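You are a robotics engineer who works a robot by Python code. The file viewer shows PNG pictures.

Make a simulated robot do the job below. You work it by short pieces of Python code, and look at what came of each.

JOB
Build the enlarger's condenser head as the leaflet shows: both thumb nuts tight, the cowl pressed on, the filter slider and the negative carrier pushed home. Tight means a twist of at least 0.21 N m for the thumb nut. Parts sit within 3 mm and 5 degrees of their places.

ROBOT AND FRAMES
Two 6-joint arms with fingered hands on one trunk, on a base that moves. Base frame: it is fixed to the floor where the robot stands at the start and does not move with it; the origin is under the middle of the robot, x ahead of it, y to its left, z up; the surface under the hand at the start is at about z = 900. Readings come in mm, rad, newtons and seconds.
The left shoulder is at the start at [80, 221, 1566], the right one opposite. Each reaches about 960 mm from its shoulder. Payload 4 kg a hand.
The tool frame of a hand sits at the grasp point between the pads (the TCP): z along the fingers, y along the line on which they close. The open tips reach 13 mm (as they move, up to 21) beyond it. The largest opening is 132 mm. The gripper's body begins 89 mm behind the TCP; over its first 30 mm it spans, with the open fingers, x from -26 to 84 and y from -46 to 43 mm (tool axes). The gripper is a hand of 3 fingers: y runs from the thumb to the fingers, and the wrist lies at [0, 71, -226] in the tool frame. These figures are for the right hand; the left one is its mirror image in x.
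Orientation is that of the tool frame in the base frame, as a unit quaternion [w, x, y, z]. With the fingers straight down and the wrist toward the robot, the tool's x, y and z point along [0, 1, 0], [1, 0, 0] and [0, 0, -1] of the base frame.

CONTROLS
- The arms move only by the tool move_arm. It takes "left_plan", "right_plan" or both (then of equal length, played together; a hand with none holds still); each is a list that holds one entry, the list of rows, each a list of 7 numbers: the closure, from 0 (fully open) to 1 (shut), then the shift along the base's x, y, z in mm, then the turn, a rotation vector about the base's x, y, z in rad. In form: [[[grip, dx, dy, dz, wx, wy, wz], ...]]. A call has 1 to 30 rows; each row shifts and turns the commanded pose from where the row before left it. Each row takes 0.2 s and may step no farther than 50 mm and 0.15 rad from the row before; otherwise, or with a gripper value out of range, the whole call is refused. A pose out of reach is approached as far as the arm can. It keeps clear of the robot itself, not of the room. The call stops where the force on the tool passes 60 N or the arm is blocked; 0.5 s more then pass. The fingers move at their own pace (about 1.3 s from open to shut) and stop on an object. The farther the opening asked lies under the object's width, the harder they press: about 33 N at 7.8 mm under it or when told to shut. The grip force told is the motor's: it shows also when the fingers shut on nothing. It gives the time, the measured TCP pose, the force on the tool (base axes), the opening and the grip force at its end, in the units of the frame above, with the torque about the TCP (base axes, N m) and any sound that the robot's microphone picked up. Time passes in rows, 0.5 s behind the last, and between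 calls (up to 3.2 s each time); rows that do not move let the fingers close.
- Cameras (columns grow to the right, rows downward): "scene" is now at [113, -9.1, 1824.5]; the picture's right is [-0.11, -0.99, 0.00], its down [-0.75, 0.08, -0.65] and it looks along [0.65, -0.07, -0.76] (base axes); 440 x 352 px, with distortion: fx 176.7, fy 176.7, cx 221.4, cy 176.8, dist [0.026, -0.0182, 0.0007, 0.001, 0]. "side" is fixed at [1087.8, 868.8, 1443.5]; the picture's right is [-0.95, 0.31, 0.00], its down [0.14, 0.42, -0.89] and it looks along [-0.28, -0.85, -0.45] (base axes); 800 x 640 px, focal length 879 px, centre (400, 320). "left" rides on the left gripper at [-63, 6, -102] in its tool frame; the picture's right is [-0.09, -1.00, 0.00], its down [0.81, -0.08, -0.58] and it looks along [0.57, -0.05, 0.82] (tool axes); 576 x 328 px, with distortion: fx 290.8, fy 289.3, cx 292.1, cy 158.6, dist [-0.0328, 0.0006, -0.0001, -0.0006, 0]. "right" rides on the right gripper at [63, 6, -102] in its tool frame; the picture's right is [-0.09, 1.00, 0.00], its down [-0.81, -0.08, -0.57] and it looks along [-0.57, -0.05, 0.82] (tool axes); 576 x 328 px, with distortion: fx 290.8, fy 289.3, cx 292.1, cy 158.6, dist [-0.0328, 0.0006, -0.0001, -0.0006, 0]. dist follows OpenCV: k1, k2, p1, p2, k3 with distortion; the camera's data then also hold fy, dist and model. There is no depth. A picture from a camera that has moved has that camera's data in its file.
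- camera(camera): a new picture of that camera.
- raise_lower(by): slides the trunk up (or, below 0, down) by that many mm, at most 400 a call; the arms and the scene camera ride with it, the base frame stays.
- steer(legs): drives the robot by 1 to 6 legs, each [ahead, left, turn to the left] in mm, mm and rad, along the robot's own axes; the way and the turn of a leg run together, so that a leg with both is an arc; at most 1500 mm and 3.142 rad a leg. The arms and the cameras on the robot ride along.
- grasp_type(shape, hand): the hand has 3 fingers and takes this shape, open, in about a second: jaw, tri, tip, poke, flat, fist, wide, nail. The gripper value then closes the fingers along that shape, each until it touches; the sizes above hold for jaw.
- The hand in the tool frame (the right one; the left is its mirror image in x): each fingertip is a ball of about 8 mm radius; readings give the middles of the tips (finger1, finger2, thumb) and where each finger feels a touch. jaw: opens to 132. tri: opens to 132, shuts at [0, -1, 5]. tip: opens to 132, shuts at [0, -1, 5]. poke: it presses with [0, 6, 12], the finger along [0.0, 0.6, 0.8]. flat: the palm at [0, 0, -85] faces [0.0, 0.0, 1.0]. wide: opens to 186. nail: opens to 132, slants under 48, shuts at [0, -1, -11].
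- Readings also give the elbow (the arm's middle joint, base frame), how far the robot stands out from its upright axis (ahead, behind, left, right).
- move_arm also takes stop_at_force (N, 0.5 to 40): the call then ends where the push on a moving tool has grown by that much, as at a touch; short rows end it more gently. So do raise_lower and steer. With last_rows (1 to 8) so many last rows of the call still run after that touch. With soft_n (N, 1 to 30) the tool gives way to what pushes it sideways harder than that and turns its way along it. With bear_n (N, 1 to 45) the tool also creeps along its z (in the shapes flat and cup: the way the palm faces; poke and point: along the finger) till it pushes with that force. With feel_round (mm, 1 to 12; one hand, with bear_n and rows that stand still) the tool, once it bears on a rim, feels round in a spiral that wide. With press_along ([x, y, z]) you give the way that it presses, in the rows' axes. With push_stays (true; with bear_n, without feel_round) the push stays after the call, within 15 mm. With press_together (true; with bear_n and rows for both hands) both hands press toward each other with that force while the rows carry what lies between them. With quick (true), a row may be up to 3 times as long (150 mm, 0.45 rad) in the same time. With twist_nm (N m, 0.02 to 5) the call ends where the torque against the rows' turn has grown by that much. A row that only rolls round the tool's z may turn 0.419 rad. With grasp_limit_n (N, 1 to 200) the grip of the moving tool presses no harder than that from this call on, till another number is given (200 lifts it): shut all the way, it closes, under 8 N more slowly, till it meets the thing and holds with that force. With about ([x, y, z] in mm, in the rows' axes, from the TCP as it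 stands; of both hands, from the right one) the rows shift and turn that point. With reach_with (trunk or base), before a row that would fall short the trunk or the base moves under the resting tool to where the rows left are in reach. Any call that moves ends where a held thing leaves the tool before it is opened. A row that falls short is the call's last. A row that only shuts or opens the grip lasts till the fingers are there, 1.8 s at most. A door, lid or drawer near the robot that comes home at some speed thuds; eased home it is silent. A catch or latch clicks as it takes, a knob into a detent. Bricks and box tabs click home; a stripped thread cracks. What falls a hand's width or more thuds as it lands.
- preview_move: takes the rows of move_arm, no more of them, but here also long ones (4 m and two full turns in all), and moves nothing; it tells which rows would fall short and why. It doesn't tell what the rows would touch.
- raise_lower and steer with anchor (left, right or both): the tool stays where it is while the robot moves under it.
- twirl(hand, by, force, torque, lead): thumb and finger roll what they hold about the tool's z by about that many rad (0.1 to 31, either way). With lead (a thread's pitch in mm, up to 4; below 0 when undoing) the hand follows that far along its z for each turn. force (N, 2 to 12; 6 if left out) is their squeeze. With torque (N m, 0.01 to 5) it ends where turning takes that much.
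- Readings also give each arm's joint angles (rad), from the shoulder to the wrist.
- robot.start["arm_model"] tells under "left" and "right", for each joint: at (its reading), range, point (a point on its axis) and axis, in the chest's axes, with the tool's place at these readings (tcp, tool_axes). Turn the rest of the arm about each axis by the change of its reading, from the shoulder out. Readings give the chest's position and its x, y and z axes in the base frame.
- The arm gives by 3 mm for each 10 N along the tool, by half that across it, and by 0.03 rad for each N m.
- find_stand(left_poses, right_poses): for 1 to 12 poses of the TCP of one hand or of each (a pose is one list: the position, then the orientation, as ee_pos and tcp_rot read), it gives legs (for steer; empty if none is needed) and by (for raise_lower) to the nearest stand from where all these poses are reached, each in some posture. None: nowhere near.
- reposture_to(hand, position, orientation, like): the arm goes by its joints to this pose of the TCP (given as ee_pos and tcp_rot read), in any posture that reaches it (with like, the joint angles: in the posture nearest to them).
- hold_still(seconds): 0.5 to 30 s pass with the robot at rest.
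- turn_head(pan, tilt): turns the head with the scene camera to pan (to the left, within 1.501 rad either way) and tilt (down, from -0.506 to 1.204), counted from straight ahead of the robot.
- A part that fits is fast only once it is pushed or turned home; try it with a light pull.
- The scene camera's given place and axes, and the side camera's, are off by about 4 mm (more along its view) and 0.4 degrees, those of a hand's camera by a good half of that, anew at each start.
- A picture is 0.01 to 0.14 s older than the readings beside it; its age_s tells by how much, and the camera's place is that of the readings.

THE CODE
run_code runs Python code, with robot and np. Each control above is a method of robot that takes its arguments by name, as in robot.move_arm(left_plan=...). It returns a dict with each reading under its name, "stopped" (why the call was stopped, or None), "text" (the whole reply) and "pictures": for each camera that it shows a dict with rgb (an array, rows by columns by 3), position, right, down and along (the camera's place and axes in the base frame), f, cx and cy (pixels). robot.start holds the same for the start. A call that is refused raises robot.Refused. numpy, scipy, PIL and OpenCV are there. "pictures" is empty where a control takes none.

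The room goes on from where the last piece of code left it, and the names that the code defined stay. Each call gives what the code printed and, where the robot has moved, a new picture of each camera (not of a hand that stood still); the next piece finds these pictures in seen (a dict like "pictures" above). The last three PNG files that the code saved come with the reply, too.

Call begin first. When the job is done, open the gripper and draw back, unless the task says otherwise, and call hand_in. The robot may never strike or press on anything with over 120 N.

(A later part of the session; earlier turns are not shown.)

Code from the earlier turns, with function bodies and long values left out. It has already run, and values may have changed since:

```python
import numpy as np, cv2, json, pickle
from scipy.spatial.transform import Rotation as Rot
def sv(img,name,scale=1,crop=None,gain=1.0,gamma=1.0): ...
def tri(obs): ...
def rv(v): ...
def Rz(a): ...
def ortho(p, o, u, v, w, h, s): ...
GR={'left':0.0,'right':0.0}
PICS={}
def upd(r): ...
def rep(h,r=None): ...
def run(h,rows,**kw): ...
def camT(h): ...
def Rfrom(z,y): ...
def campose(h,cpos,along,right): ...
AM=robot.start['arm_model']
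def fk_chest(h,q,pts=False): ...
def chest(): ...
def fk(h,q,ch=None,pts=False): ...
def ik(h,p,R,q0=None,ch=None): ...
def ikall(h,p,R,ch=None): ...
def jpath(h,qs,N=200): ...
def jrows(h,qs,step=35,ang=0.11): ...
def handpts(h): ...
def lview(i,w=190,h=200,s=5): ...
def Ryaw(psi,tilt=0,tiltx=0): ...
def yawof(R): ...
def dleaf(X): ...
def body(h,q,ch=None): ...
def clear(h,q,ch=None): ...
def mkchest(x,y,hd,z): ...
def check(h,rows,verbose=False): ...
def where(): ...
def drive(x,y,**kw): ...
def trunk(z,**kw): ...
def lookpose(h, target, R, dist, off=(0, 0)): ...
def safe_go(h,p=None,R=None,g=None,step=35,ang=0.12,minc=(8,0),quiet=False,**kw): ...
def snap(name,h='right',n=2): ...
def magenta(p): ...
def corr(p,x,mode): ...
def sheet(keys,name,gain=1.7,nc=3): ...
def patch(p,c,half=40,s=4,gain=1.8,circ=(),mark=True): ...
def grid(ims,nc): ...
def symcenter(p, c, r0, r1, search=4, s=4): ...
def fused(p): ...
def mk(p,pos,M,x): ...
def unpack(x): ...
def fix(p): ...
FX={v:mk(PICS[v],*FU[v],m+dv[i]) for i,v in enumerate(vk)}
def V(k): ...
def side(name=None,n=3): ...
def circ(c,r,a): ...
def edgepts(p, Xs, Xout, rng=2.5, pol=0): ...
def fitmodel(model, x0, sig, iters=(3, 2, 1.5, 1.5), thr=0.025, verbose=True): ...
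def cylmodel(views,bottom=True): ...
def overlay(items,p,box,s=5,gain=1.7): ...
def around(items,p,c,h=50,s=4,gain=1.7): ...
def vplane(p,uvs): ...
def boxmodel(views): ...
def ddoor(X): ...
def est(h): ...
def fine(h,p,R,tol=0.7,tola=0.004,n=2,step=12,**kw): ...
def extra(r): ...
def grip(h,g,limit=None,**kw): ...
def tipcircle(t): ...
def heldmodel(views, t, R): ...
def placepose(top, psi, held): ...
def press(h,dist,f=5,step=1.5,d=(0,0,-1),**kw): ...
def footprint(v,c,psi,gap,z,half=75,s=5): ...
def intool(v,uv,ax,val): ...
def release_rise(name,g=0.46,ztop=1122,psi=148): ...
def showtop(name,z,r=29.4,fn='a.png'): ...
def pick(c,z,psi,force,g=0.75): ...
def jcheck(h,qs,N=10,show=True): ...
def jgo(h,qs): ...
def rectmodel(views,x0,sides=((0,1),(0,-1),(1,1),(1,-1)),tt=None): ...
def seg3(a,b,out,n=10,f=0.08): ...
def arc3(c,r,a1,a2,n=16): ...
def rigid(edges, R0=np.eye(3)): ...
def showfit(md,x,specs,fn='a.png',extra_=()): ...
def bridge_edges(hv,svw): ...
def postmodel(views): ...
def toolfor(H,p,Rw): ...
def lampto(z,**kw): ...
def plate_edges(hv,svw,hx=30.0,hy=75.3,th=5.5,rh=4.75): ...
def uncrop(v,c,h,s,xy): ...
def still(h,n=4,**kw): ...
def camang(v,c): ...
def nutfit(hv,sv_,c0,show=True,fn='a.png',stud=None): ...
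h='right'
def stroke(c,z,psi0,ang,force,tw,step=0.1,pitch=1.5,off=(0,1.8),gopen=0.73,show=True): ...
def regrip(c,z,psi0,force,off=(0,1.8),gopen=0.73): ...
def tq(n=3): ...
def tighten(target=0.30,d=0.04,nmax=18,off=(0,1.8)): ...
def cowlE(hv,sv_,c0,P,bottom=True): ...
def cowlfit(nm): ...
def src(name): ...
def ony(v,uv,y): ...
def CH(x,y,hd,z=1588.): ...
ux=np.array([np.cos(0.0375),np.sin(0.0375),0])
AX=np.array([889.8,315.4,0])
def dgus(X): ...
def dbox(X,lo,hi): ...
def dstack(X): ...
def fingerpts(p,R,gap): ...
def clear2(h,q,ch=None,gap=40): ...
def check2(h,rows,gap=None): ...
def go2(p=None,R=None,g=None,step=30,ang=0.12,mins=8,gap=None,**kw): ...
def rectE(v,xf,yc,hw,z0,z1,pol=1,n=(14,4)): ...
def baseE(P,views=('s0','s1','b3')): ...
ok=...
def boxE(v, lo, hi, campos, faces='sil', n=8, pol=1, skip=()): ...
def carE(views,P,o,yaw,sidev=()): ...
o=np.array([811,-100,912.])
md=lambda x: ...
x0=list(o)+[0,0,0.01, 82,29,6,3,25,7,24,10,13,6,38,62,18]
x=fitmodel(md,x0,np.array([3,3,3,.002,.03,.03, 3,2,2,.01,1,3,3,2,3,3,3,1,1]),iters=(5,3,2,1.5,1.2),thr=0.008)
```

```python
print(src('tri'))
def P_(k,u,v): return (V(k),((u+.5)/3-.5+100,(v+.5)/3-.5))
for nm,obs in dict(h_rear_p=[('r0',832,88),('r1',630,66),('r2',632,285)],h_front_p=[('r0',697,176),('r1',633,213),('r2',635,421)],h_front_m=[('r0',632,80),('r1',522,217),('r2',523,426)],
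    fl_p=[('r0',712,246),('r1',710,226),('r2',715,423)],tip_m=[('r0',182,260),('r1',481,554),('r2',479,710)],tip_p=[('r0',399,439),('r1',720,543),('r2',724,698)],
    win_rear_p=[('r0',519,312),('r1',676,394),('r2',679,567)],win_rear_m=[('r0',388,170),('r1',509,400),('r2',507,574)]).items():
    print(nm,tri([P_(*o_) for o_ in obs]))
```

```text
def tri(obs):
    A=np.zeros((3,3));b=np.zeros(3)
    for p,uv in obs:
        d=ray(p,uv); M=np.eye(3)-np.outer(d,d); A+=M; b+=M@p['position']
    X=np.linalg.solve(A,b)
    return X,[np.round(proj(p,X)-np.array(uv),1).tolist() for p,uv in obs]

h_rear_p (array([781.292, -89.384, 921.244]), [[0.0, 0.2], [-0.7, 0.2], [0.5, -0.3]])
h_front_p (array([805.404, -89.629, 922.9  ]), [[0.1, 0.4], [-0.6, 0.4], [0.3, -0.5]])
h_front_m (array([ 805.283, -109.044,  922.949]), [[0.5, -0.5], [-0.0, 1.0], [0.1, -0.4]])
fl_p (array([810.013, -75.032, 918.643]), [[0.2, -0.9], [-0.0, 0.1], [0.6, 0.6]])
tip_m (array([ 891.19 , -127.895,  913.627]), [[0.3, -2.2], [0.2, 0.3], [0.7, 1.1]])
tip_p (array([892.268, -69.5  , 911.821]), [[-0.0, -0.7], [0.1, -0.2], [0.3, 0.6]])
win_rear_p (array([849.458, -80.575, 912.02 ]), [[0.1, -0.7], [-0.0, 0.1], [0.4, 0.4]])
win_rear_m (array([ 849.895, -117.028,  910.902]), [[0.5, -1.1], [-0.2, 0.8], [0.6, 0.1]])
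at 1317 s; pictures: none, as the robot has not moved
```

```python
def boxE(v,lo,hi,campos,n=8,pol=1,skip=(),lo0=None,hi0=None):
    lo=np.array(lo,float); hi=np.array(hi,float); E=[]
    lo0=lo if lo0 is None else np.array(lo0,float); hi0=hi if hi0 is None else np.array(hi0,float)
    for ax in range(3):
        o=[i for i in range(3) if i!=ax]
        for s0 in (0,1):
            for s1 in (0,1):
                p=np.zeros(3); p[o[0]]=(lo,hi)[s0][o[0]]; p[o[1]]=(lo,hi)[s1][o[1]]
                v0=(campos[o[0]]-(lo0,hi0)[s0][o[0]])*(2*s0-1)>0; v1=(campos[o[1]]-(lo0,hi0)[s1][o[1]])*(2*s1-1)>0
                if v0!=v1 and (ax,s0,s1) not in skip and ax!=2:
                    A=p.copy();B=p.copy();A[ax]=lo[ax];B[ax]=hi[ax]; out=np.zeros(3); out[o[0]]=2*s0-1; out[o[1]]=2*s1-1
                    if not v0: out[o[1]]*=0.2
                    else: out[o[0]]*=0.2
                    E.append((v,seg3(A,B,out,n,0.15),pol))
    return E
CAR0=np.array([82,29,6,3.5,25,6.5,25.5,10,10.5,6,39.5,63.5,18])
def carE(views,P,o,yaw,sidev=(),P0=None,handle=True):
    P0=CAR0 if P0 is None else P0
    bl=lambda P:((0,-P[1],-P[2]),(P[0],P[1],0)); hd=lambda P:((-P[3]-P[6],-P[7],-P[9]),(-P[3],P[7],P[8]))
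    L,w,th,ft,fw,fh,hl,hw,hh,hb,w0,w1,ww=P; E=[]
    for v in list(views)+list(sidev):
        cp=Rz(yaw).T@(np.array(V(v)['position'])-o); pol=1 if v in views else 0
        E+=boxE(v,*bl(P),cp,n=10,pol=pol,skip=[(1,0,0),(1,0,1)],lo0=bl(P0)[0],hi0=bl(P0)[1])
        if handle: E+=boxE(v,*hd(P),cp,n=6,skip=[(1,1,0),(1,1,1)],lo0=hd(P0)[0],hi0=hd(P0)[1])
        if v in views:
            if cp[0]<-5: E+=[(v,seg3([0,-fw,fh],[0,fw,fh],[1,0,0],10),1)]
            E+=[(v,seg3([w0,-ww,0],[w0,ww,0],[-1,0,0],8),-1)]
    return E
o=np.array([810,-99.3,912.]); 
md=lambda x: rigid(carE(['r0','r1','r2'],x[6:],o,0.01,['na16s']))(x[:6])
x0=list(o)+[0,0,0.007]+list(CAR0)
x=fitmodel(md,x0,np.array([2,2,1,.002,.02,.03, 2,1,1,.01,1,1,2,1,1,1,2,1,1]),iters=(3,2,1.5,1.2),thr=0.008)
showfit(md,x,[('r1',[835,-100,915],108,4,2.6),('r2',[835,-100,915],108,4,2.6)],'a.png')
showfit(md,x,[('r0',[835,-100,915],108,4,2.6),('na16s',[835,-100,915],54,8,1.4)],'b.png')
CARX=x.copy()
```

```text
[811.303 -99.257 912.433  -0.001   0.003   0.     80.746  29.295   6.668   3.5    24.999   3.7    27.619   9.839  10.129   6.091  37.638  63.5    18.   ] n 193 of 246 med 0.215
at 1317 s; pictures: a.png, b.png
```

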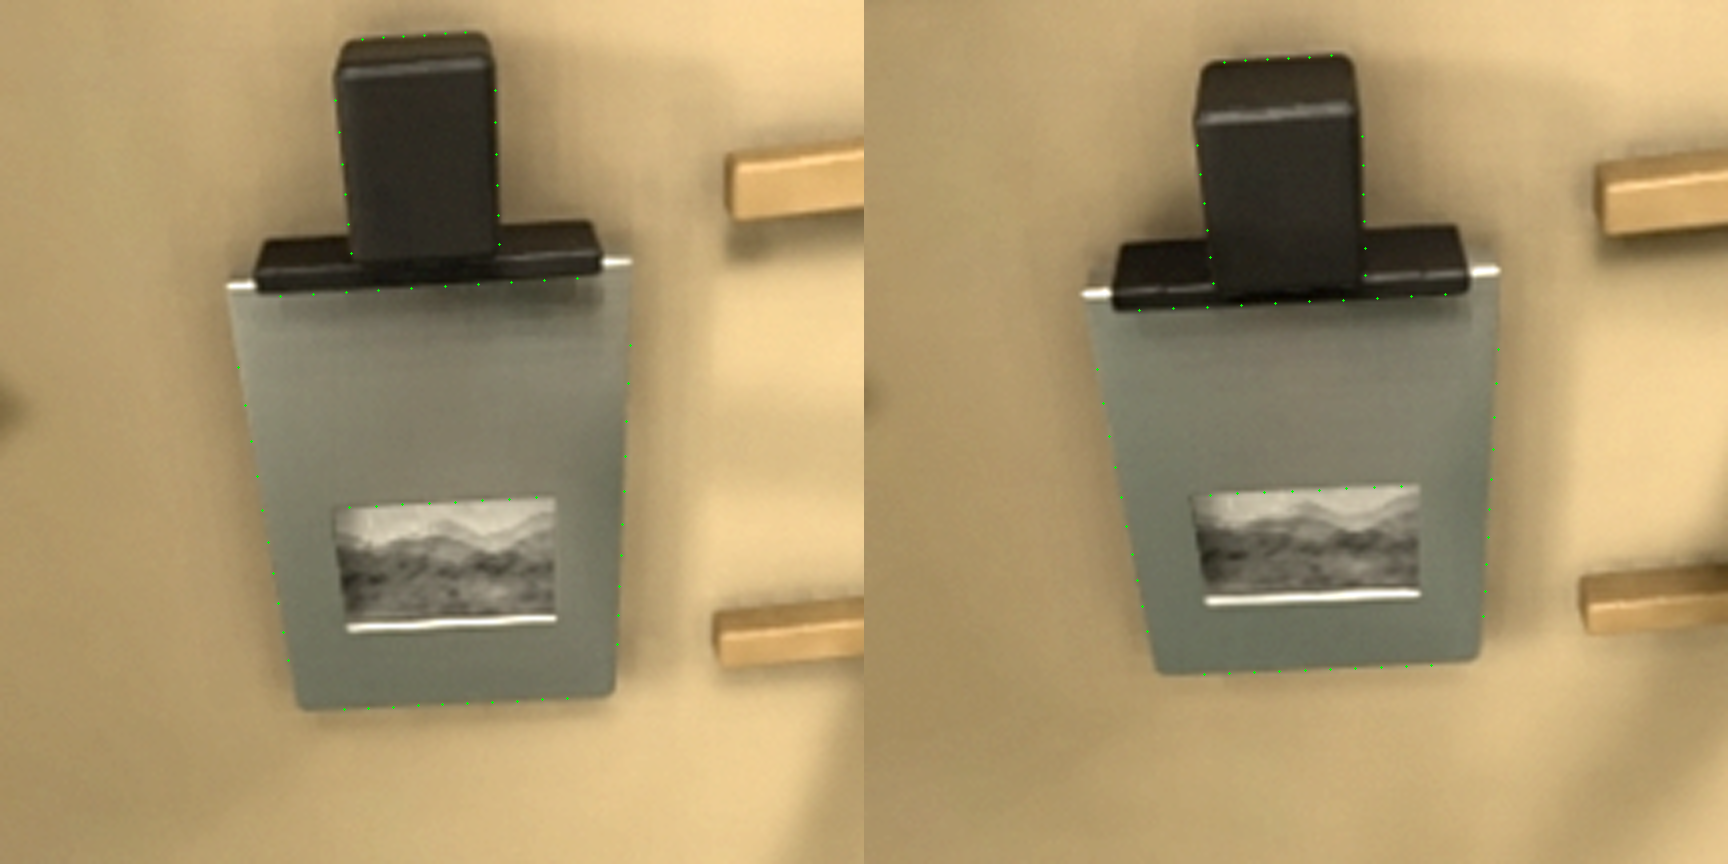

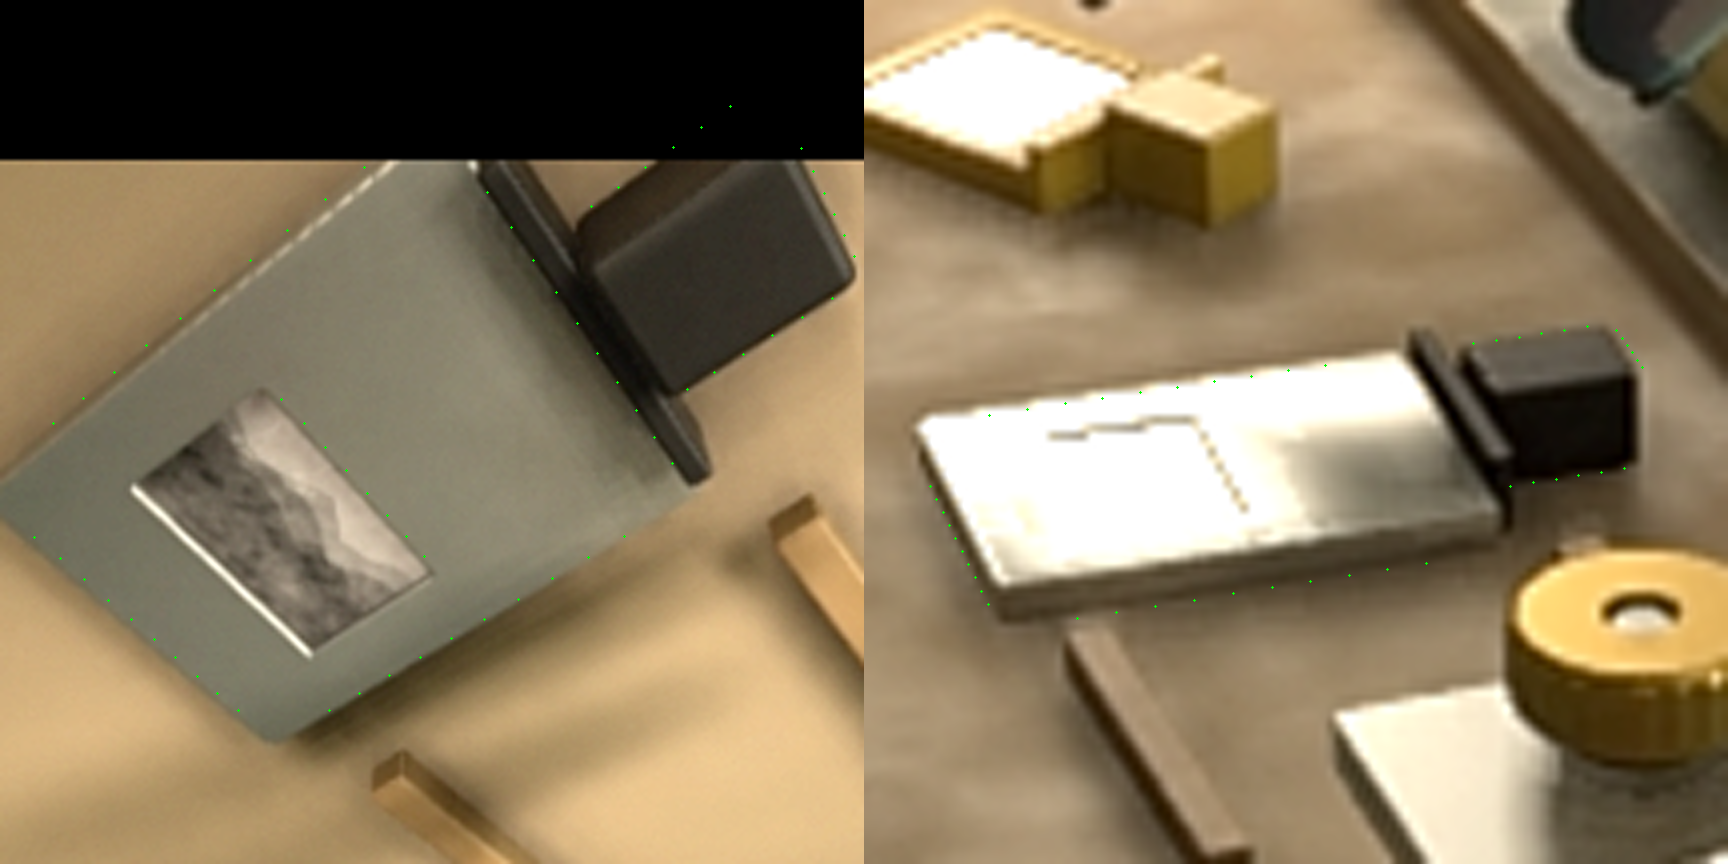

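```python
go2([835,-100,985],Ryaw(92),step=20)
ims=[]
for i,(pan,tilt) in enumerate([(0.2,0.75),(0.9,0.7),(1.45,0.75)]):
    upd(robot.turn_head(pan=pan,tilt=tilt))
    p=robot.camera(camera='scene')['pictures']['scene']; PICS['room%d'%i]=p; FX.pop('room%d'%i,None)
    ims.append(p['rgb'])
sv(np.hstack(ims),'a.png',scale=1.4,gain=1.5)
out=[]
for k in ('room0','room1'):
    p=PICS[k]; im=ortho(p,[1500,2200,0],[0,-1,0],[-1,0,0],2400,2400,0.33)
    for yy in range(0,2300,500):
        for xx in range(-500,1600,500):
            u_,v_=int((2200-yy)*.33),int((1500-xx)*.33); cv2.drawMarker(im,(u_,v_),(0,255,0),cv2.MARKER_CROSS,8,1); cv2.putText(im,'%d,%d'%(xx,yy),(u_+3,v_-3),0,0.35,(0,255,0))
    out.append(im)
sv(np.hstack(out),'b.png',gain=1.5)
```

```text
{'leaf': 56, 'gus': 136, 'stack': 228, 'door': 236, 'jm': np.float64(0.16), 'err': np.float64(0.0)}
right t 1317.8 pos [ 834.5 -100.1  985. ] z [-0.002  0.002 -1.   ] y [-0.034  0.999  0.002] F [0.0, -0.1, 0.7] T [-0.01, -0.02, 0.01] gap 130.5 gf 0.1 stop None {}
at 1322 s; pictures: scene, right, side, a.png, b.png
```

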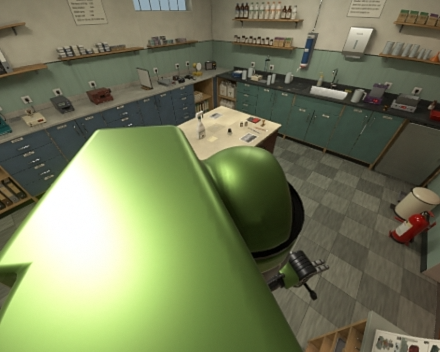

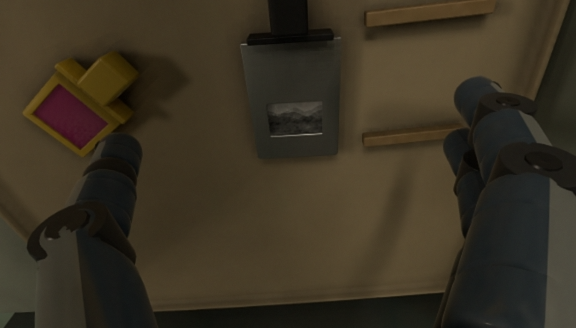

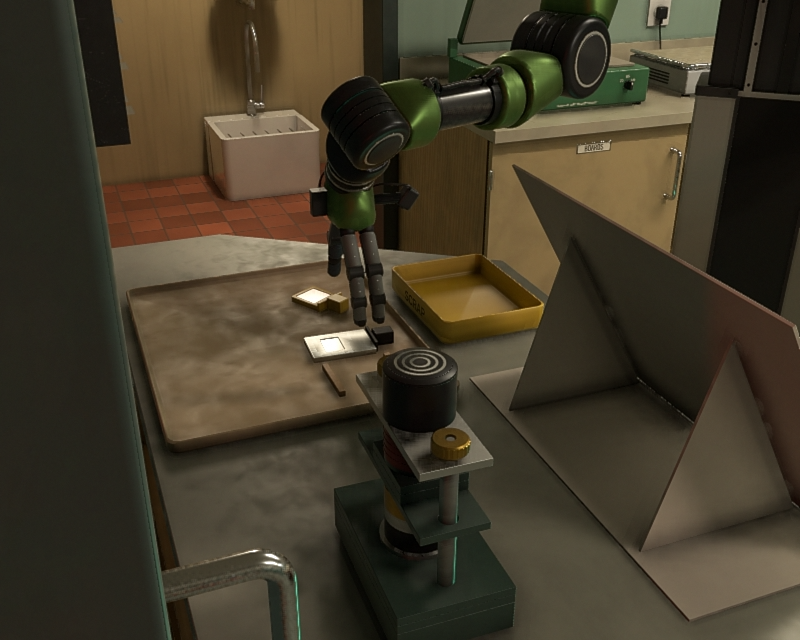

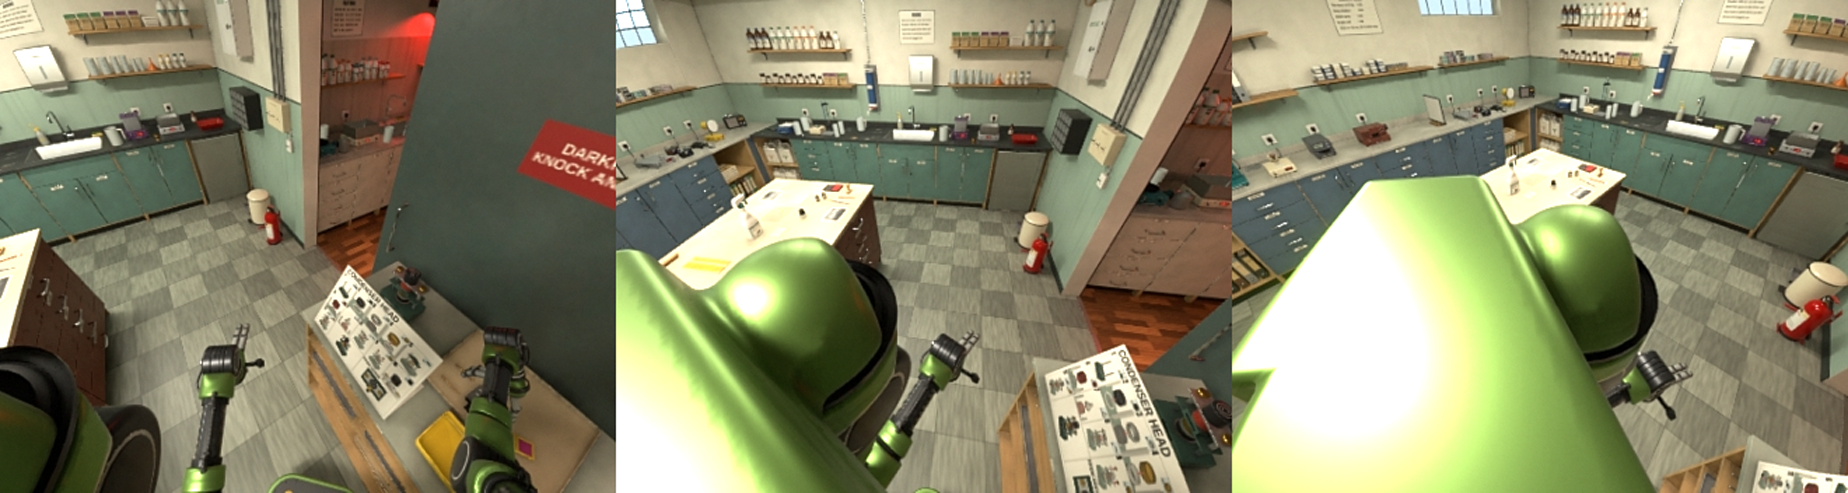

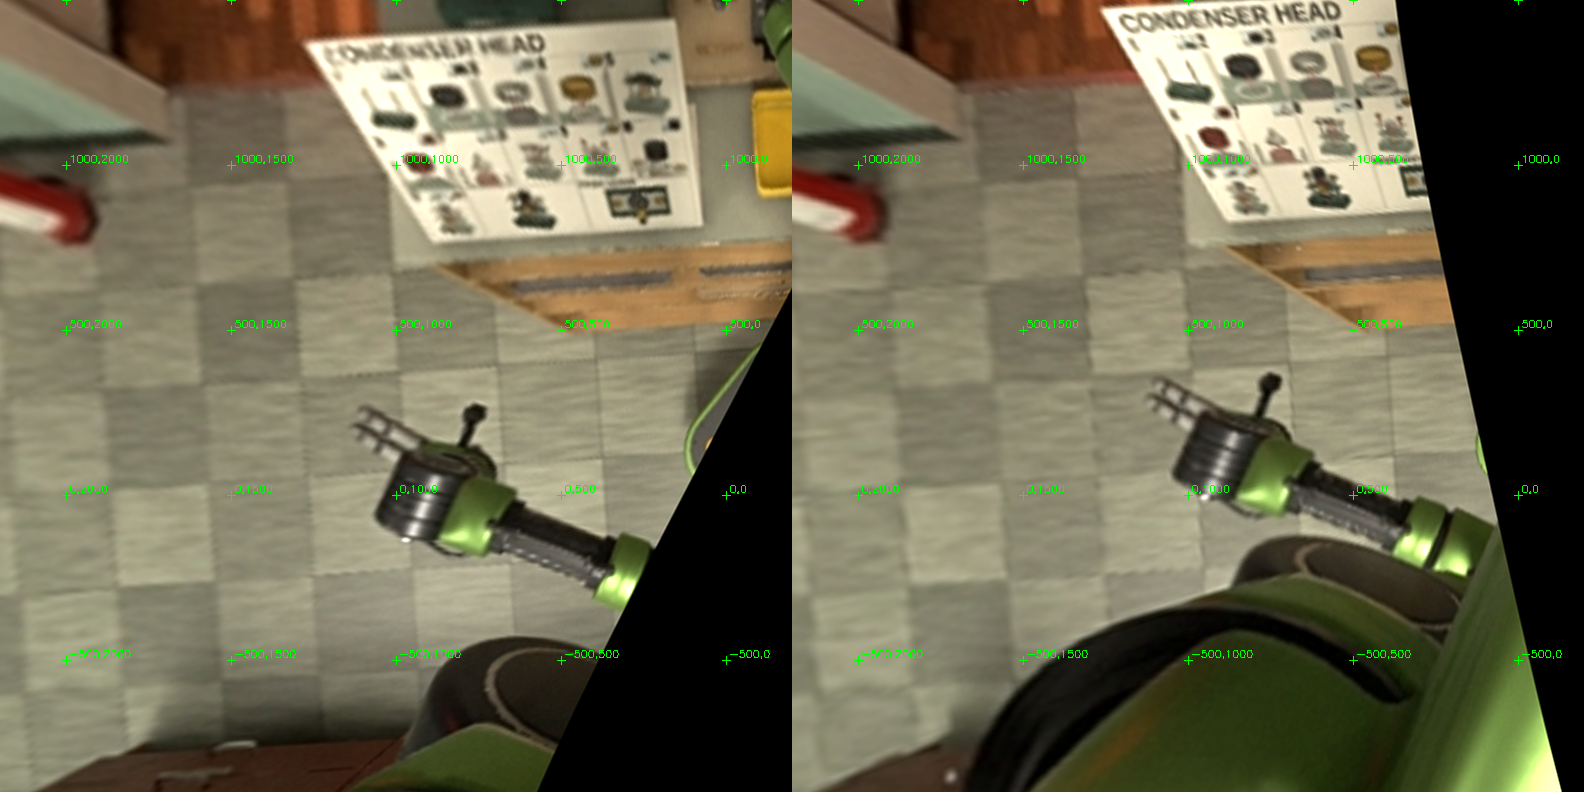

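```python
upd(robot.turn_head(pan=-0.55,tilt=0.8))
best=[]
for hd in (-0.6,-0.3,0.0,0.3):
  for bx in (560,660,740):
    for by in (880,960,1040):
      for cz in (1450,1588):
        ch=CH(bx,by,hd,cz); q=None; w=[]
        for d in (-155,-110,-64):
            p=AX+d*ux+[0,0,938]
            q,e,m=ik(h,p,Ryaw(92),np.array([1.2,0.2,0,1.3,0,-0.9,0]) if q is None else q,ch)
            if e>1: w=None; break
            c=clear2(h,q,ch,gap=70); w.append((c['leaf'],m,c['gus'],c['stack']))
        if w: best.append((min(a_[0] for a_ in w),hd,bx,by,cz,[a_[0] for a_ in w],round(min(a_[1] for a_ in w),2),[a_[2] for a_ in w],[a_[3] for a_ in w],q.round(2)))
best.sort(key=lambda b:-b[0]-20*b[6])
for b in best[:14]: print(b)
print(np.array(AM[h]['range']))
```

```text
(12, -0.3, 560, 1040, 1588, [12, 47, 80], np.float64(0.31), [16, 48, 88], [78, 33, -13], array([ 0.73,  0.34,  0.  ,  1.09, -0.43, -0.85, -2.45]))
(13, 0.0, 560, 880, 1588, [13, 44, 70], np.float64(0.25), [16, 48, 88], [78, 33, -13], array([ 0.98, -0.12,  0.  ,  1.66, -0.43, -0.97, -2.44]))
(13, 0.0, 560, 960, 1588, [13, 52, 84], np.float64(0.16), [16, 48, 88], [78, 33, -13], array([ 1.09,  0.06,  0.  ,  1.46, -0.36, -0.91, -2.56]))
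(12, -0.3, 560, 1040, 1450, [12, 46, 77], np.float64(0.2), [16, 48, 88], [78, 33, -13], array([ 0.73,  0.32,  0.  ,  1.52, -0.34, -1.23, -2.62]))
(13, 0.0, 560, 880, 1450, [13, 46, 74], np.float64(0.15), [16, 48, 88], [78, 33, -13], array([ 0.98, -0.1 ,  0.  ,  2.04, -0.36, -1.34, -2.61]))
(13, -0.3, 660, 880, 1588, [13, 51, 78], np.float64(0.13), [16, 48, 88], [78, 33, -13], array([ 0.74, -0.19,  0.  ,  1.73, -0.39, -0.94, -2.51]))
(13, 0.0, 560, 1040, 1588, [13, 58, 93], np.float64(0.11), [16, 48, 88], [78, 33, -13], array([ 1.17,  0.27,  0.  ,  1.19, -0.32, -0.83, -2.63]))
(13, 0.0, 560, 960, 1450, [13, 53, 86], np.float64(0.08), [16, 48, 88], [78, 33, -13], array([ 1.09,  0.08,  0.  ,  1.85, -0.3 , -1.29, -2.71]))
(13, -0.3, 660, 880, 1450, [13, 52, 81], np.float64(0.06), [16, 48, 88], [78, 33, -13], array([ 0.74, -0.17,  0.  ,  2.11, -0.32, -1.32, -2.67]))
(13, -0.3, 660, 960, 1588, [13, 57, 90], np.float64(0.06), [16, 48, 88], [78, 33, -13], array([ 0.85, -0.01,  0.  ,  1.54, -0.32, -0.9 , -2.64]))
(13, 0.0, 560, 1040, 1450, [13, 58, 93], np.float64(0.04), [16, 48, 88], [78, 33, -13], array([ 1.17,  0.27,  0.  ,  1.6 , -0.25, -1.22, -2.77]))
(13, -0.3, 660, 1040, 1588, [13, 58, 98], np.float64(0.02), [16, 48, 88], [78, 33, -13], array([ 0.92,  0.2 ,  0.  ,  1.29, -0.27, -0.84, -2.71]))
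(13, -0.3, 660, 960, 1450, [13, 58, 92], np.float64(0.01), [16, 48, 88], [78, 33, -13], array([ 0.85,  0.02,  0.  ,  1.92, -0.26, -1.29, -2.76]))
(5, -0.3, 560, 960, 1588, [5, 36, 65], np.float64(0.39), [16, 48, 88], [78, 33, -13], array([ 0.63,  0.14,  0.  ,  1.37, -0.46, -0.96, -2.38]))
[[-1.867  1.867]
 [-1.152  2.164]
 [ 0.     0.   ]
 [ 0.035  2.566]
 [-2.862  2.862]
 [-2.007  2.007]
 [-3.002  3.002]]
at 1324 s; pictures: scene, side
```

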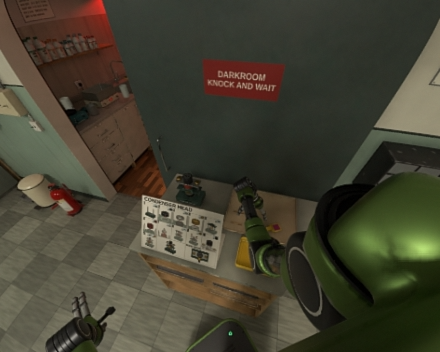

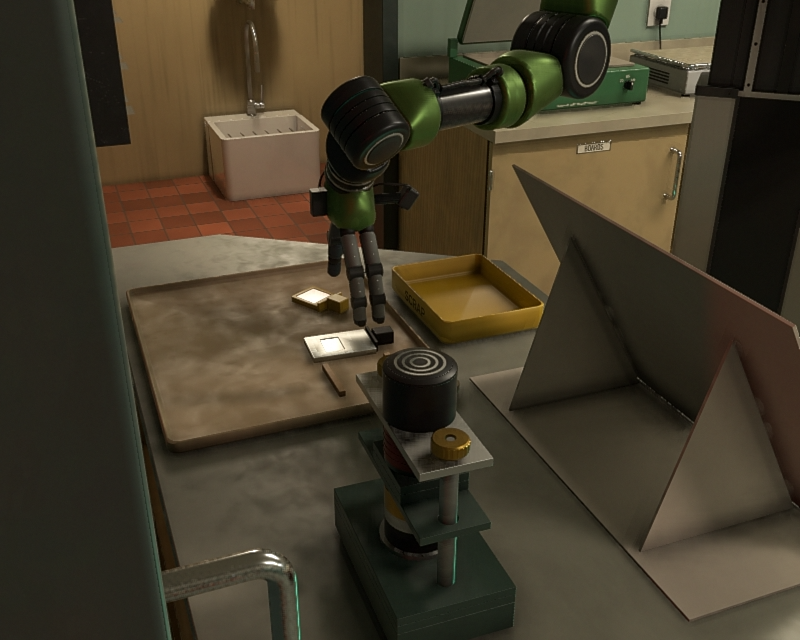

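```python
snap('r3',n=3)
im=ortho(V('r3'),[920,20,912],[0,-1,0],[-1,0,0],180,150,7); im=(np.clip(im/255.*2.6,0,1)**0.85*255).astype(np.uint8)
for yy in range(20,-161,-20):
    cv2.line(im,(int((20-yy)*7),0),(int((20-yy)*7),12),(0,255,0)); cv2.putText(im,str(yy),(int((20-yy)*7)+2,24),0,0.45,(0,255,0))
for xx in range(920,769,-20):
    cv2.line(im,(0,int((920-xx)*7)),(12,int((920-xx)*7)),(0,255,0)); cv2.putText(im,str(xx),(14,int((920-xx)*7)+4),0,0.45,(0,255,0))
for (xx,yy) in ((833,-57),(857,-57),(845,-141.5)):
    cv2.circle(im,(int((20-yy)*7),int((920-xx)*7)),56,(255,255,0))
sv(im,'a.png')
```

```text
at 1324 s; pictures: a.png
```

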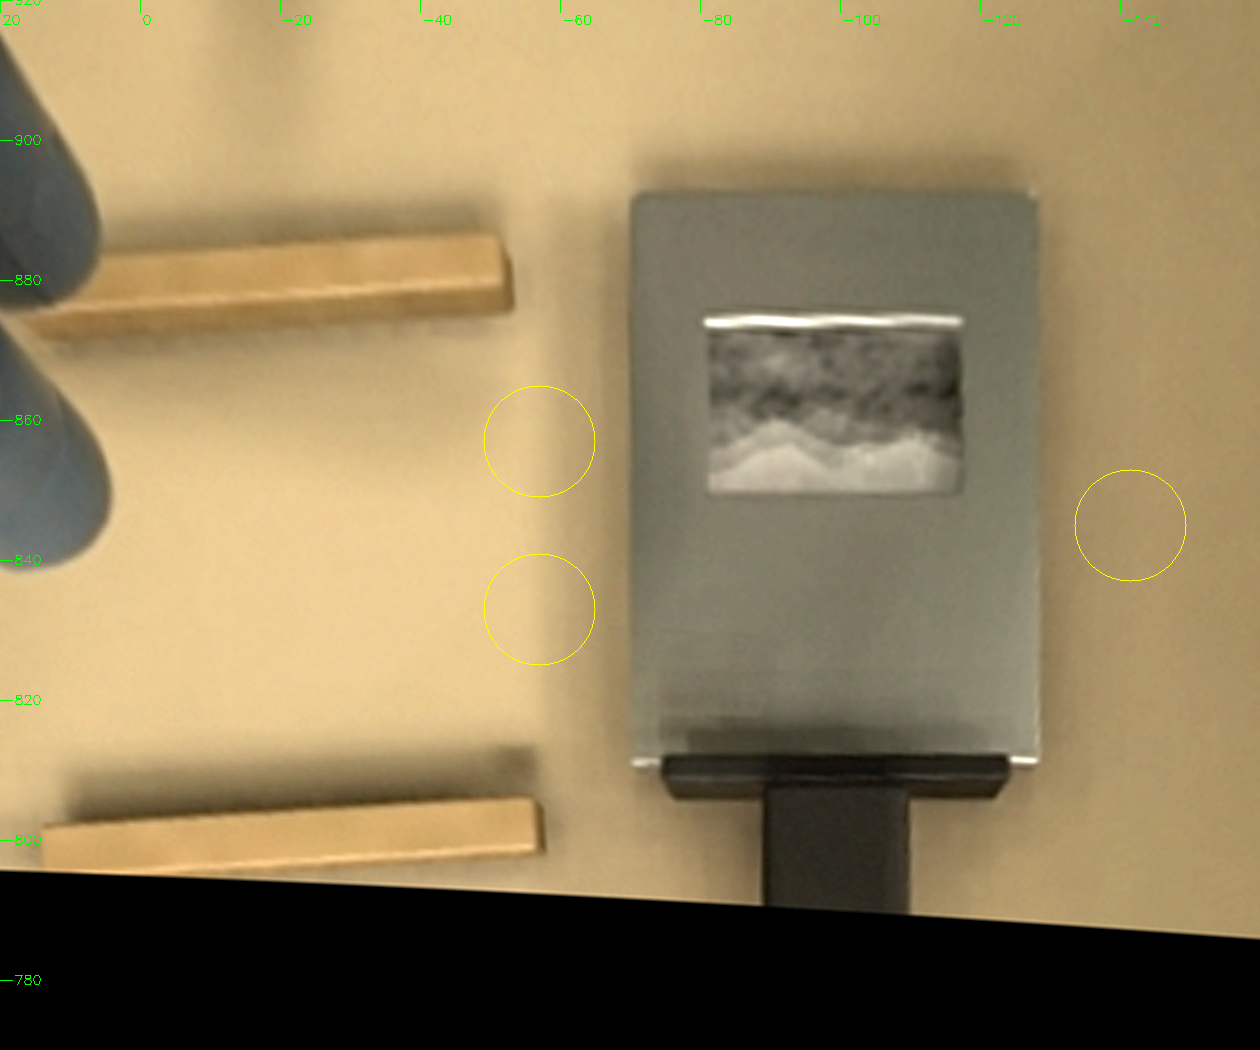

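```python
R0=Ryaw(90.2)
go2([830,-99.0,935],R0,g=0.47,step=15)
fine(h,[830,-99.0,928],R0)
r,t,R=press(h,12,f=2.5,step=1.0)
print(extra(r)); print(still(h))
snap('r4',n=3); side('r4s',3)
sv(np.hstack([around([],V('r4'),[835,-99,912],120,4,2.6),around([],V('r4s'),[835,-99,920],60,8,1.5)]),'a.png')
```

```text
{'leaf': 62, 'gus': 167, 'stack': 223, 'door': 237, 'jm': np.float64(0.18), 'err': np.float64(0.0)}
right t 1325.8 pos [ 828.9 -100.7  936.1] z [-0.006  0.002 -1.   ] y [-0.006  1.     0.002] F [0.0, -0.6, 0.1] T [0.0, 0.01, -0.01] gap 73.4 gf 0.1 stop None {}
fine [831.477 -98.073 928.562] err [1.477 0.927 0.562] ang mrad [ 2.969 -0.942 -4.89 ] F [-0.1, -0.1, -0.5]
press [832.701 -98.278 920.187] [ 0.001  0.005 -1.   ] F [0.4, 0.3, -0.3] T [-0.02, 0.02, 0.02] stopped in row 12 (right hand): the forc []
['right_ft_force: [0.4, 0.3, -0.3]', 'right_ft_torque: [-0.02, 0.02, 0.02]', 'right_finger_gap: 69.2', 'right_grasp_force: 0.1', 'right_fingertips: [[11.5, 42.9, 4.8], [-12.0, 42.8, 4.7], [-1.0, -43.7, 4.2]]', "stopped in row 12 (right hand): the force on the tool changed by as much as was asked; the commanded pose now lies on the row's line, as far along as the tool got"]
(array([-0.08, -0.04,  0.34]), array([ 0.  , -0.01,  0.  ]))
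at 1331 s; pictures: scene, right, side, a.png
```

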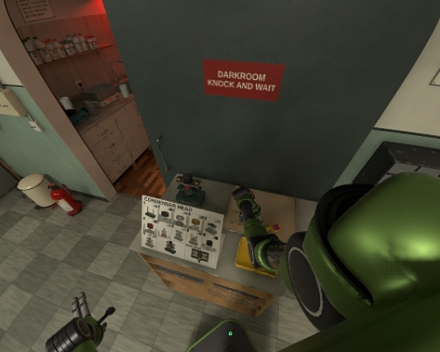

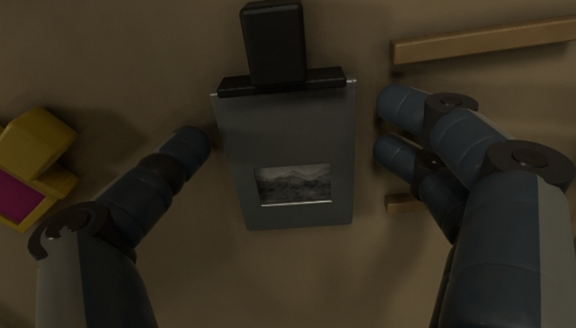

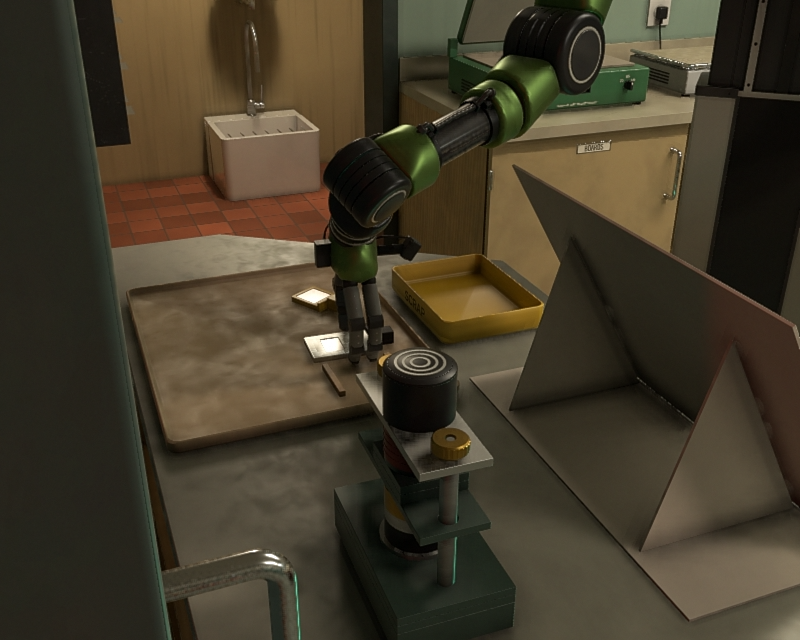

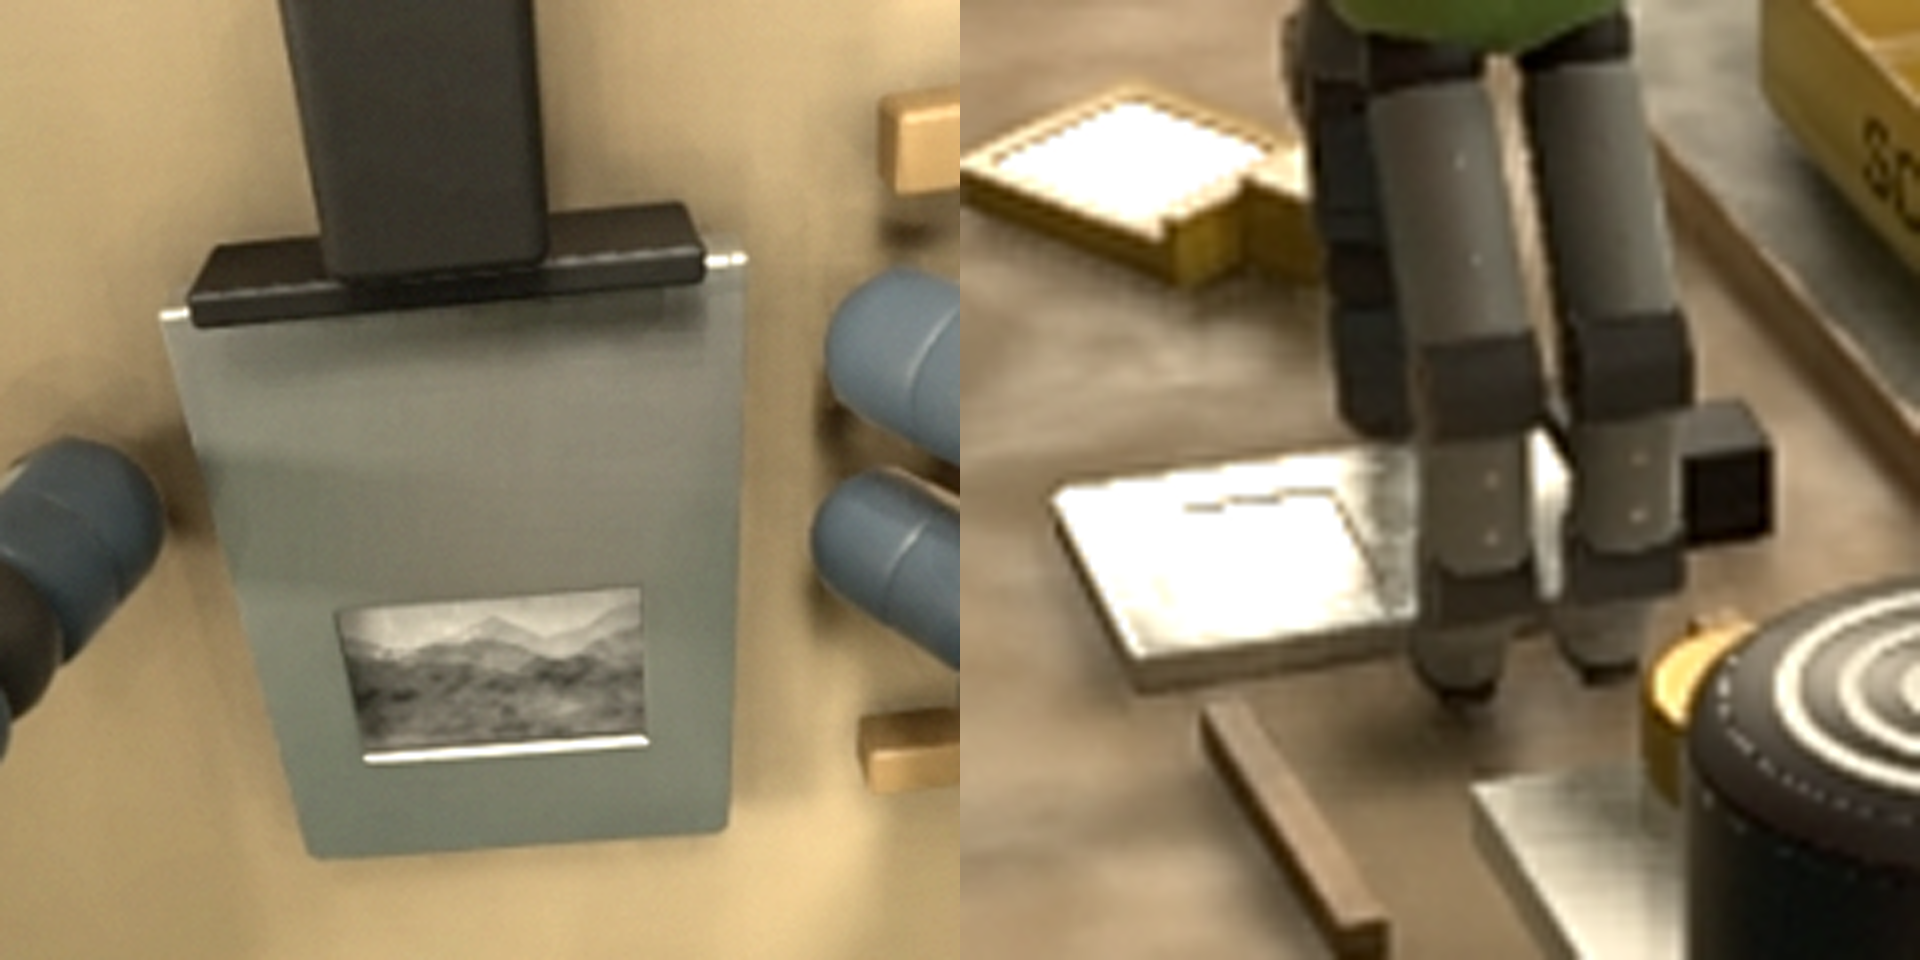

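```python
run(h,[[0.47,-1.0,-0.35,0.2,0,0,0]]*2)
r=run(h,[[0.47,0,0,0,0,0,0]]*3+[[float(g),0,0,0,0,0,0] for g in (0.5,0.53,0.56,0.6)]+[[1.0,0,0,0,0,0,0]]*4,grasp_limit_n=10,bear_n=4); GR[h]=1.0; rep(h,r)
print(extra(r))
r=run(h,[[1.0,0,0,2.0,0,0,0]]*6); rep(h,r); print(still(h))
def carfit(nm,o,yaw,sidev=True,show=True,sig=(3,3,3,.05,.05,.05),rot=(0,0),n=3):
    FX.pop(nm,None); FX.pop(nm+'s',None)
    snap(nm,n=n); 
    if sidev: side(nm+'s',3)
    md=rigid(carE([nm],CARP,np.array(o),yaw,[nm+'s'] if sidev else []))
    x=fitmodel(md,list(o)+[rot[0],rot[1],yaw],np.array(sig),iters=(5,3,2,1.5,1.2),thr=0.008)
    c=np.array(o)+Rz(yaw)@[25,0,0]
    if show: showfit(md,x,[(nm,c,120,4,2.6)]+([(nm+'s',c,60,8,1.5)] if sidev else []),'a.png')
    t,R=est(h); H=(R.T@(x[:3]-t),R.T@rv(x[3:6])); print('in tool',H[0],'rot',Rot.from_matrix(H[1]@Ryaw(90)).as_rotvec().round(3)); return x,H
CARP=CARX[6:].copy(); CARP[2]=6.0
t,R=est(h)
x,H=carfit('r5',[811.3,-99.3,t[2]-7.5],0.0)
```

```text
right t 1334.4 pos [828.9 -98.3 920.8] z [ 0.002  0.006 -1.   ] y [-0.     1.     0.006] F [0.1, 0.8, 4.3] T [0.04, 0.02, 0.01] gap 53.1 gf 5.1 stop None {'right_touch': [[12.6, 32.3, 9.3], [-10.5, 31.6, 8.8], [-0.1, -28.8, 7.7]]}
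['right_ft_force: [0.1, 0.8, 4.3]', 'right_mean force: [0.08, 0.48, 3.7]', 'right_ft_torque: [0.04, 0.02, 0.01]', 'right_finger_gap: 53.1', 'right_grasp_force: 5.1', 'right_fingertips: [[12.4, 35.8, 4.8], [-12.1, 36.0, 5.6], [0.0, -33.9, 3.9]]', 'right_touch: [[12.6, 32.3, 9.3], [-10.5, 31.6, 8.8], [-0.1, -28.8, 7.7]]']
right t 1336.0 pos [829.3 -99.6 926.8] z [ 0.     0.004 -1.   ] y [0.002 1.    0.004] F [-0.1, 0.7, -0.2] T [-0.01, -0.01, -0.01] gap 32.3 gf 9.3 stop stopped in row 6 (right hand): the held thing left the tool; the commanded pose is now the measured one {}
(array([0.32, 0.21, 2.14]), array([ 0.01, -0.01, -0.03]))
[ 811.211 -100.705  918.301    0.007    0.008    0.011] n 68 of 114 med 0.23
in tool [17.204 -3.411  9.674] rot [-0.002  0.007 -0.012]
at 1338 s; pictures: scene, right, side, a.png
```

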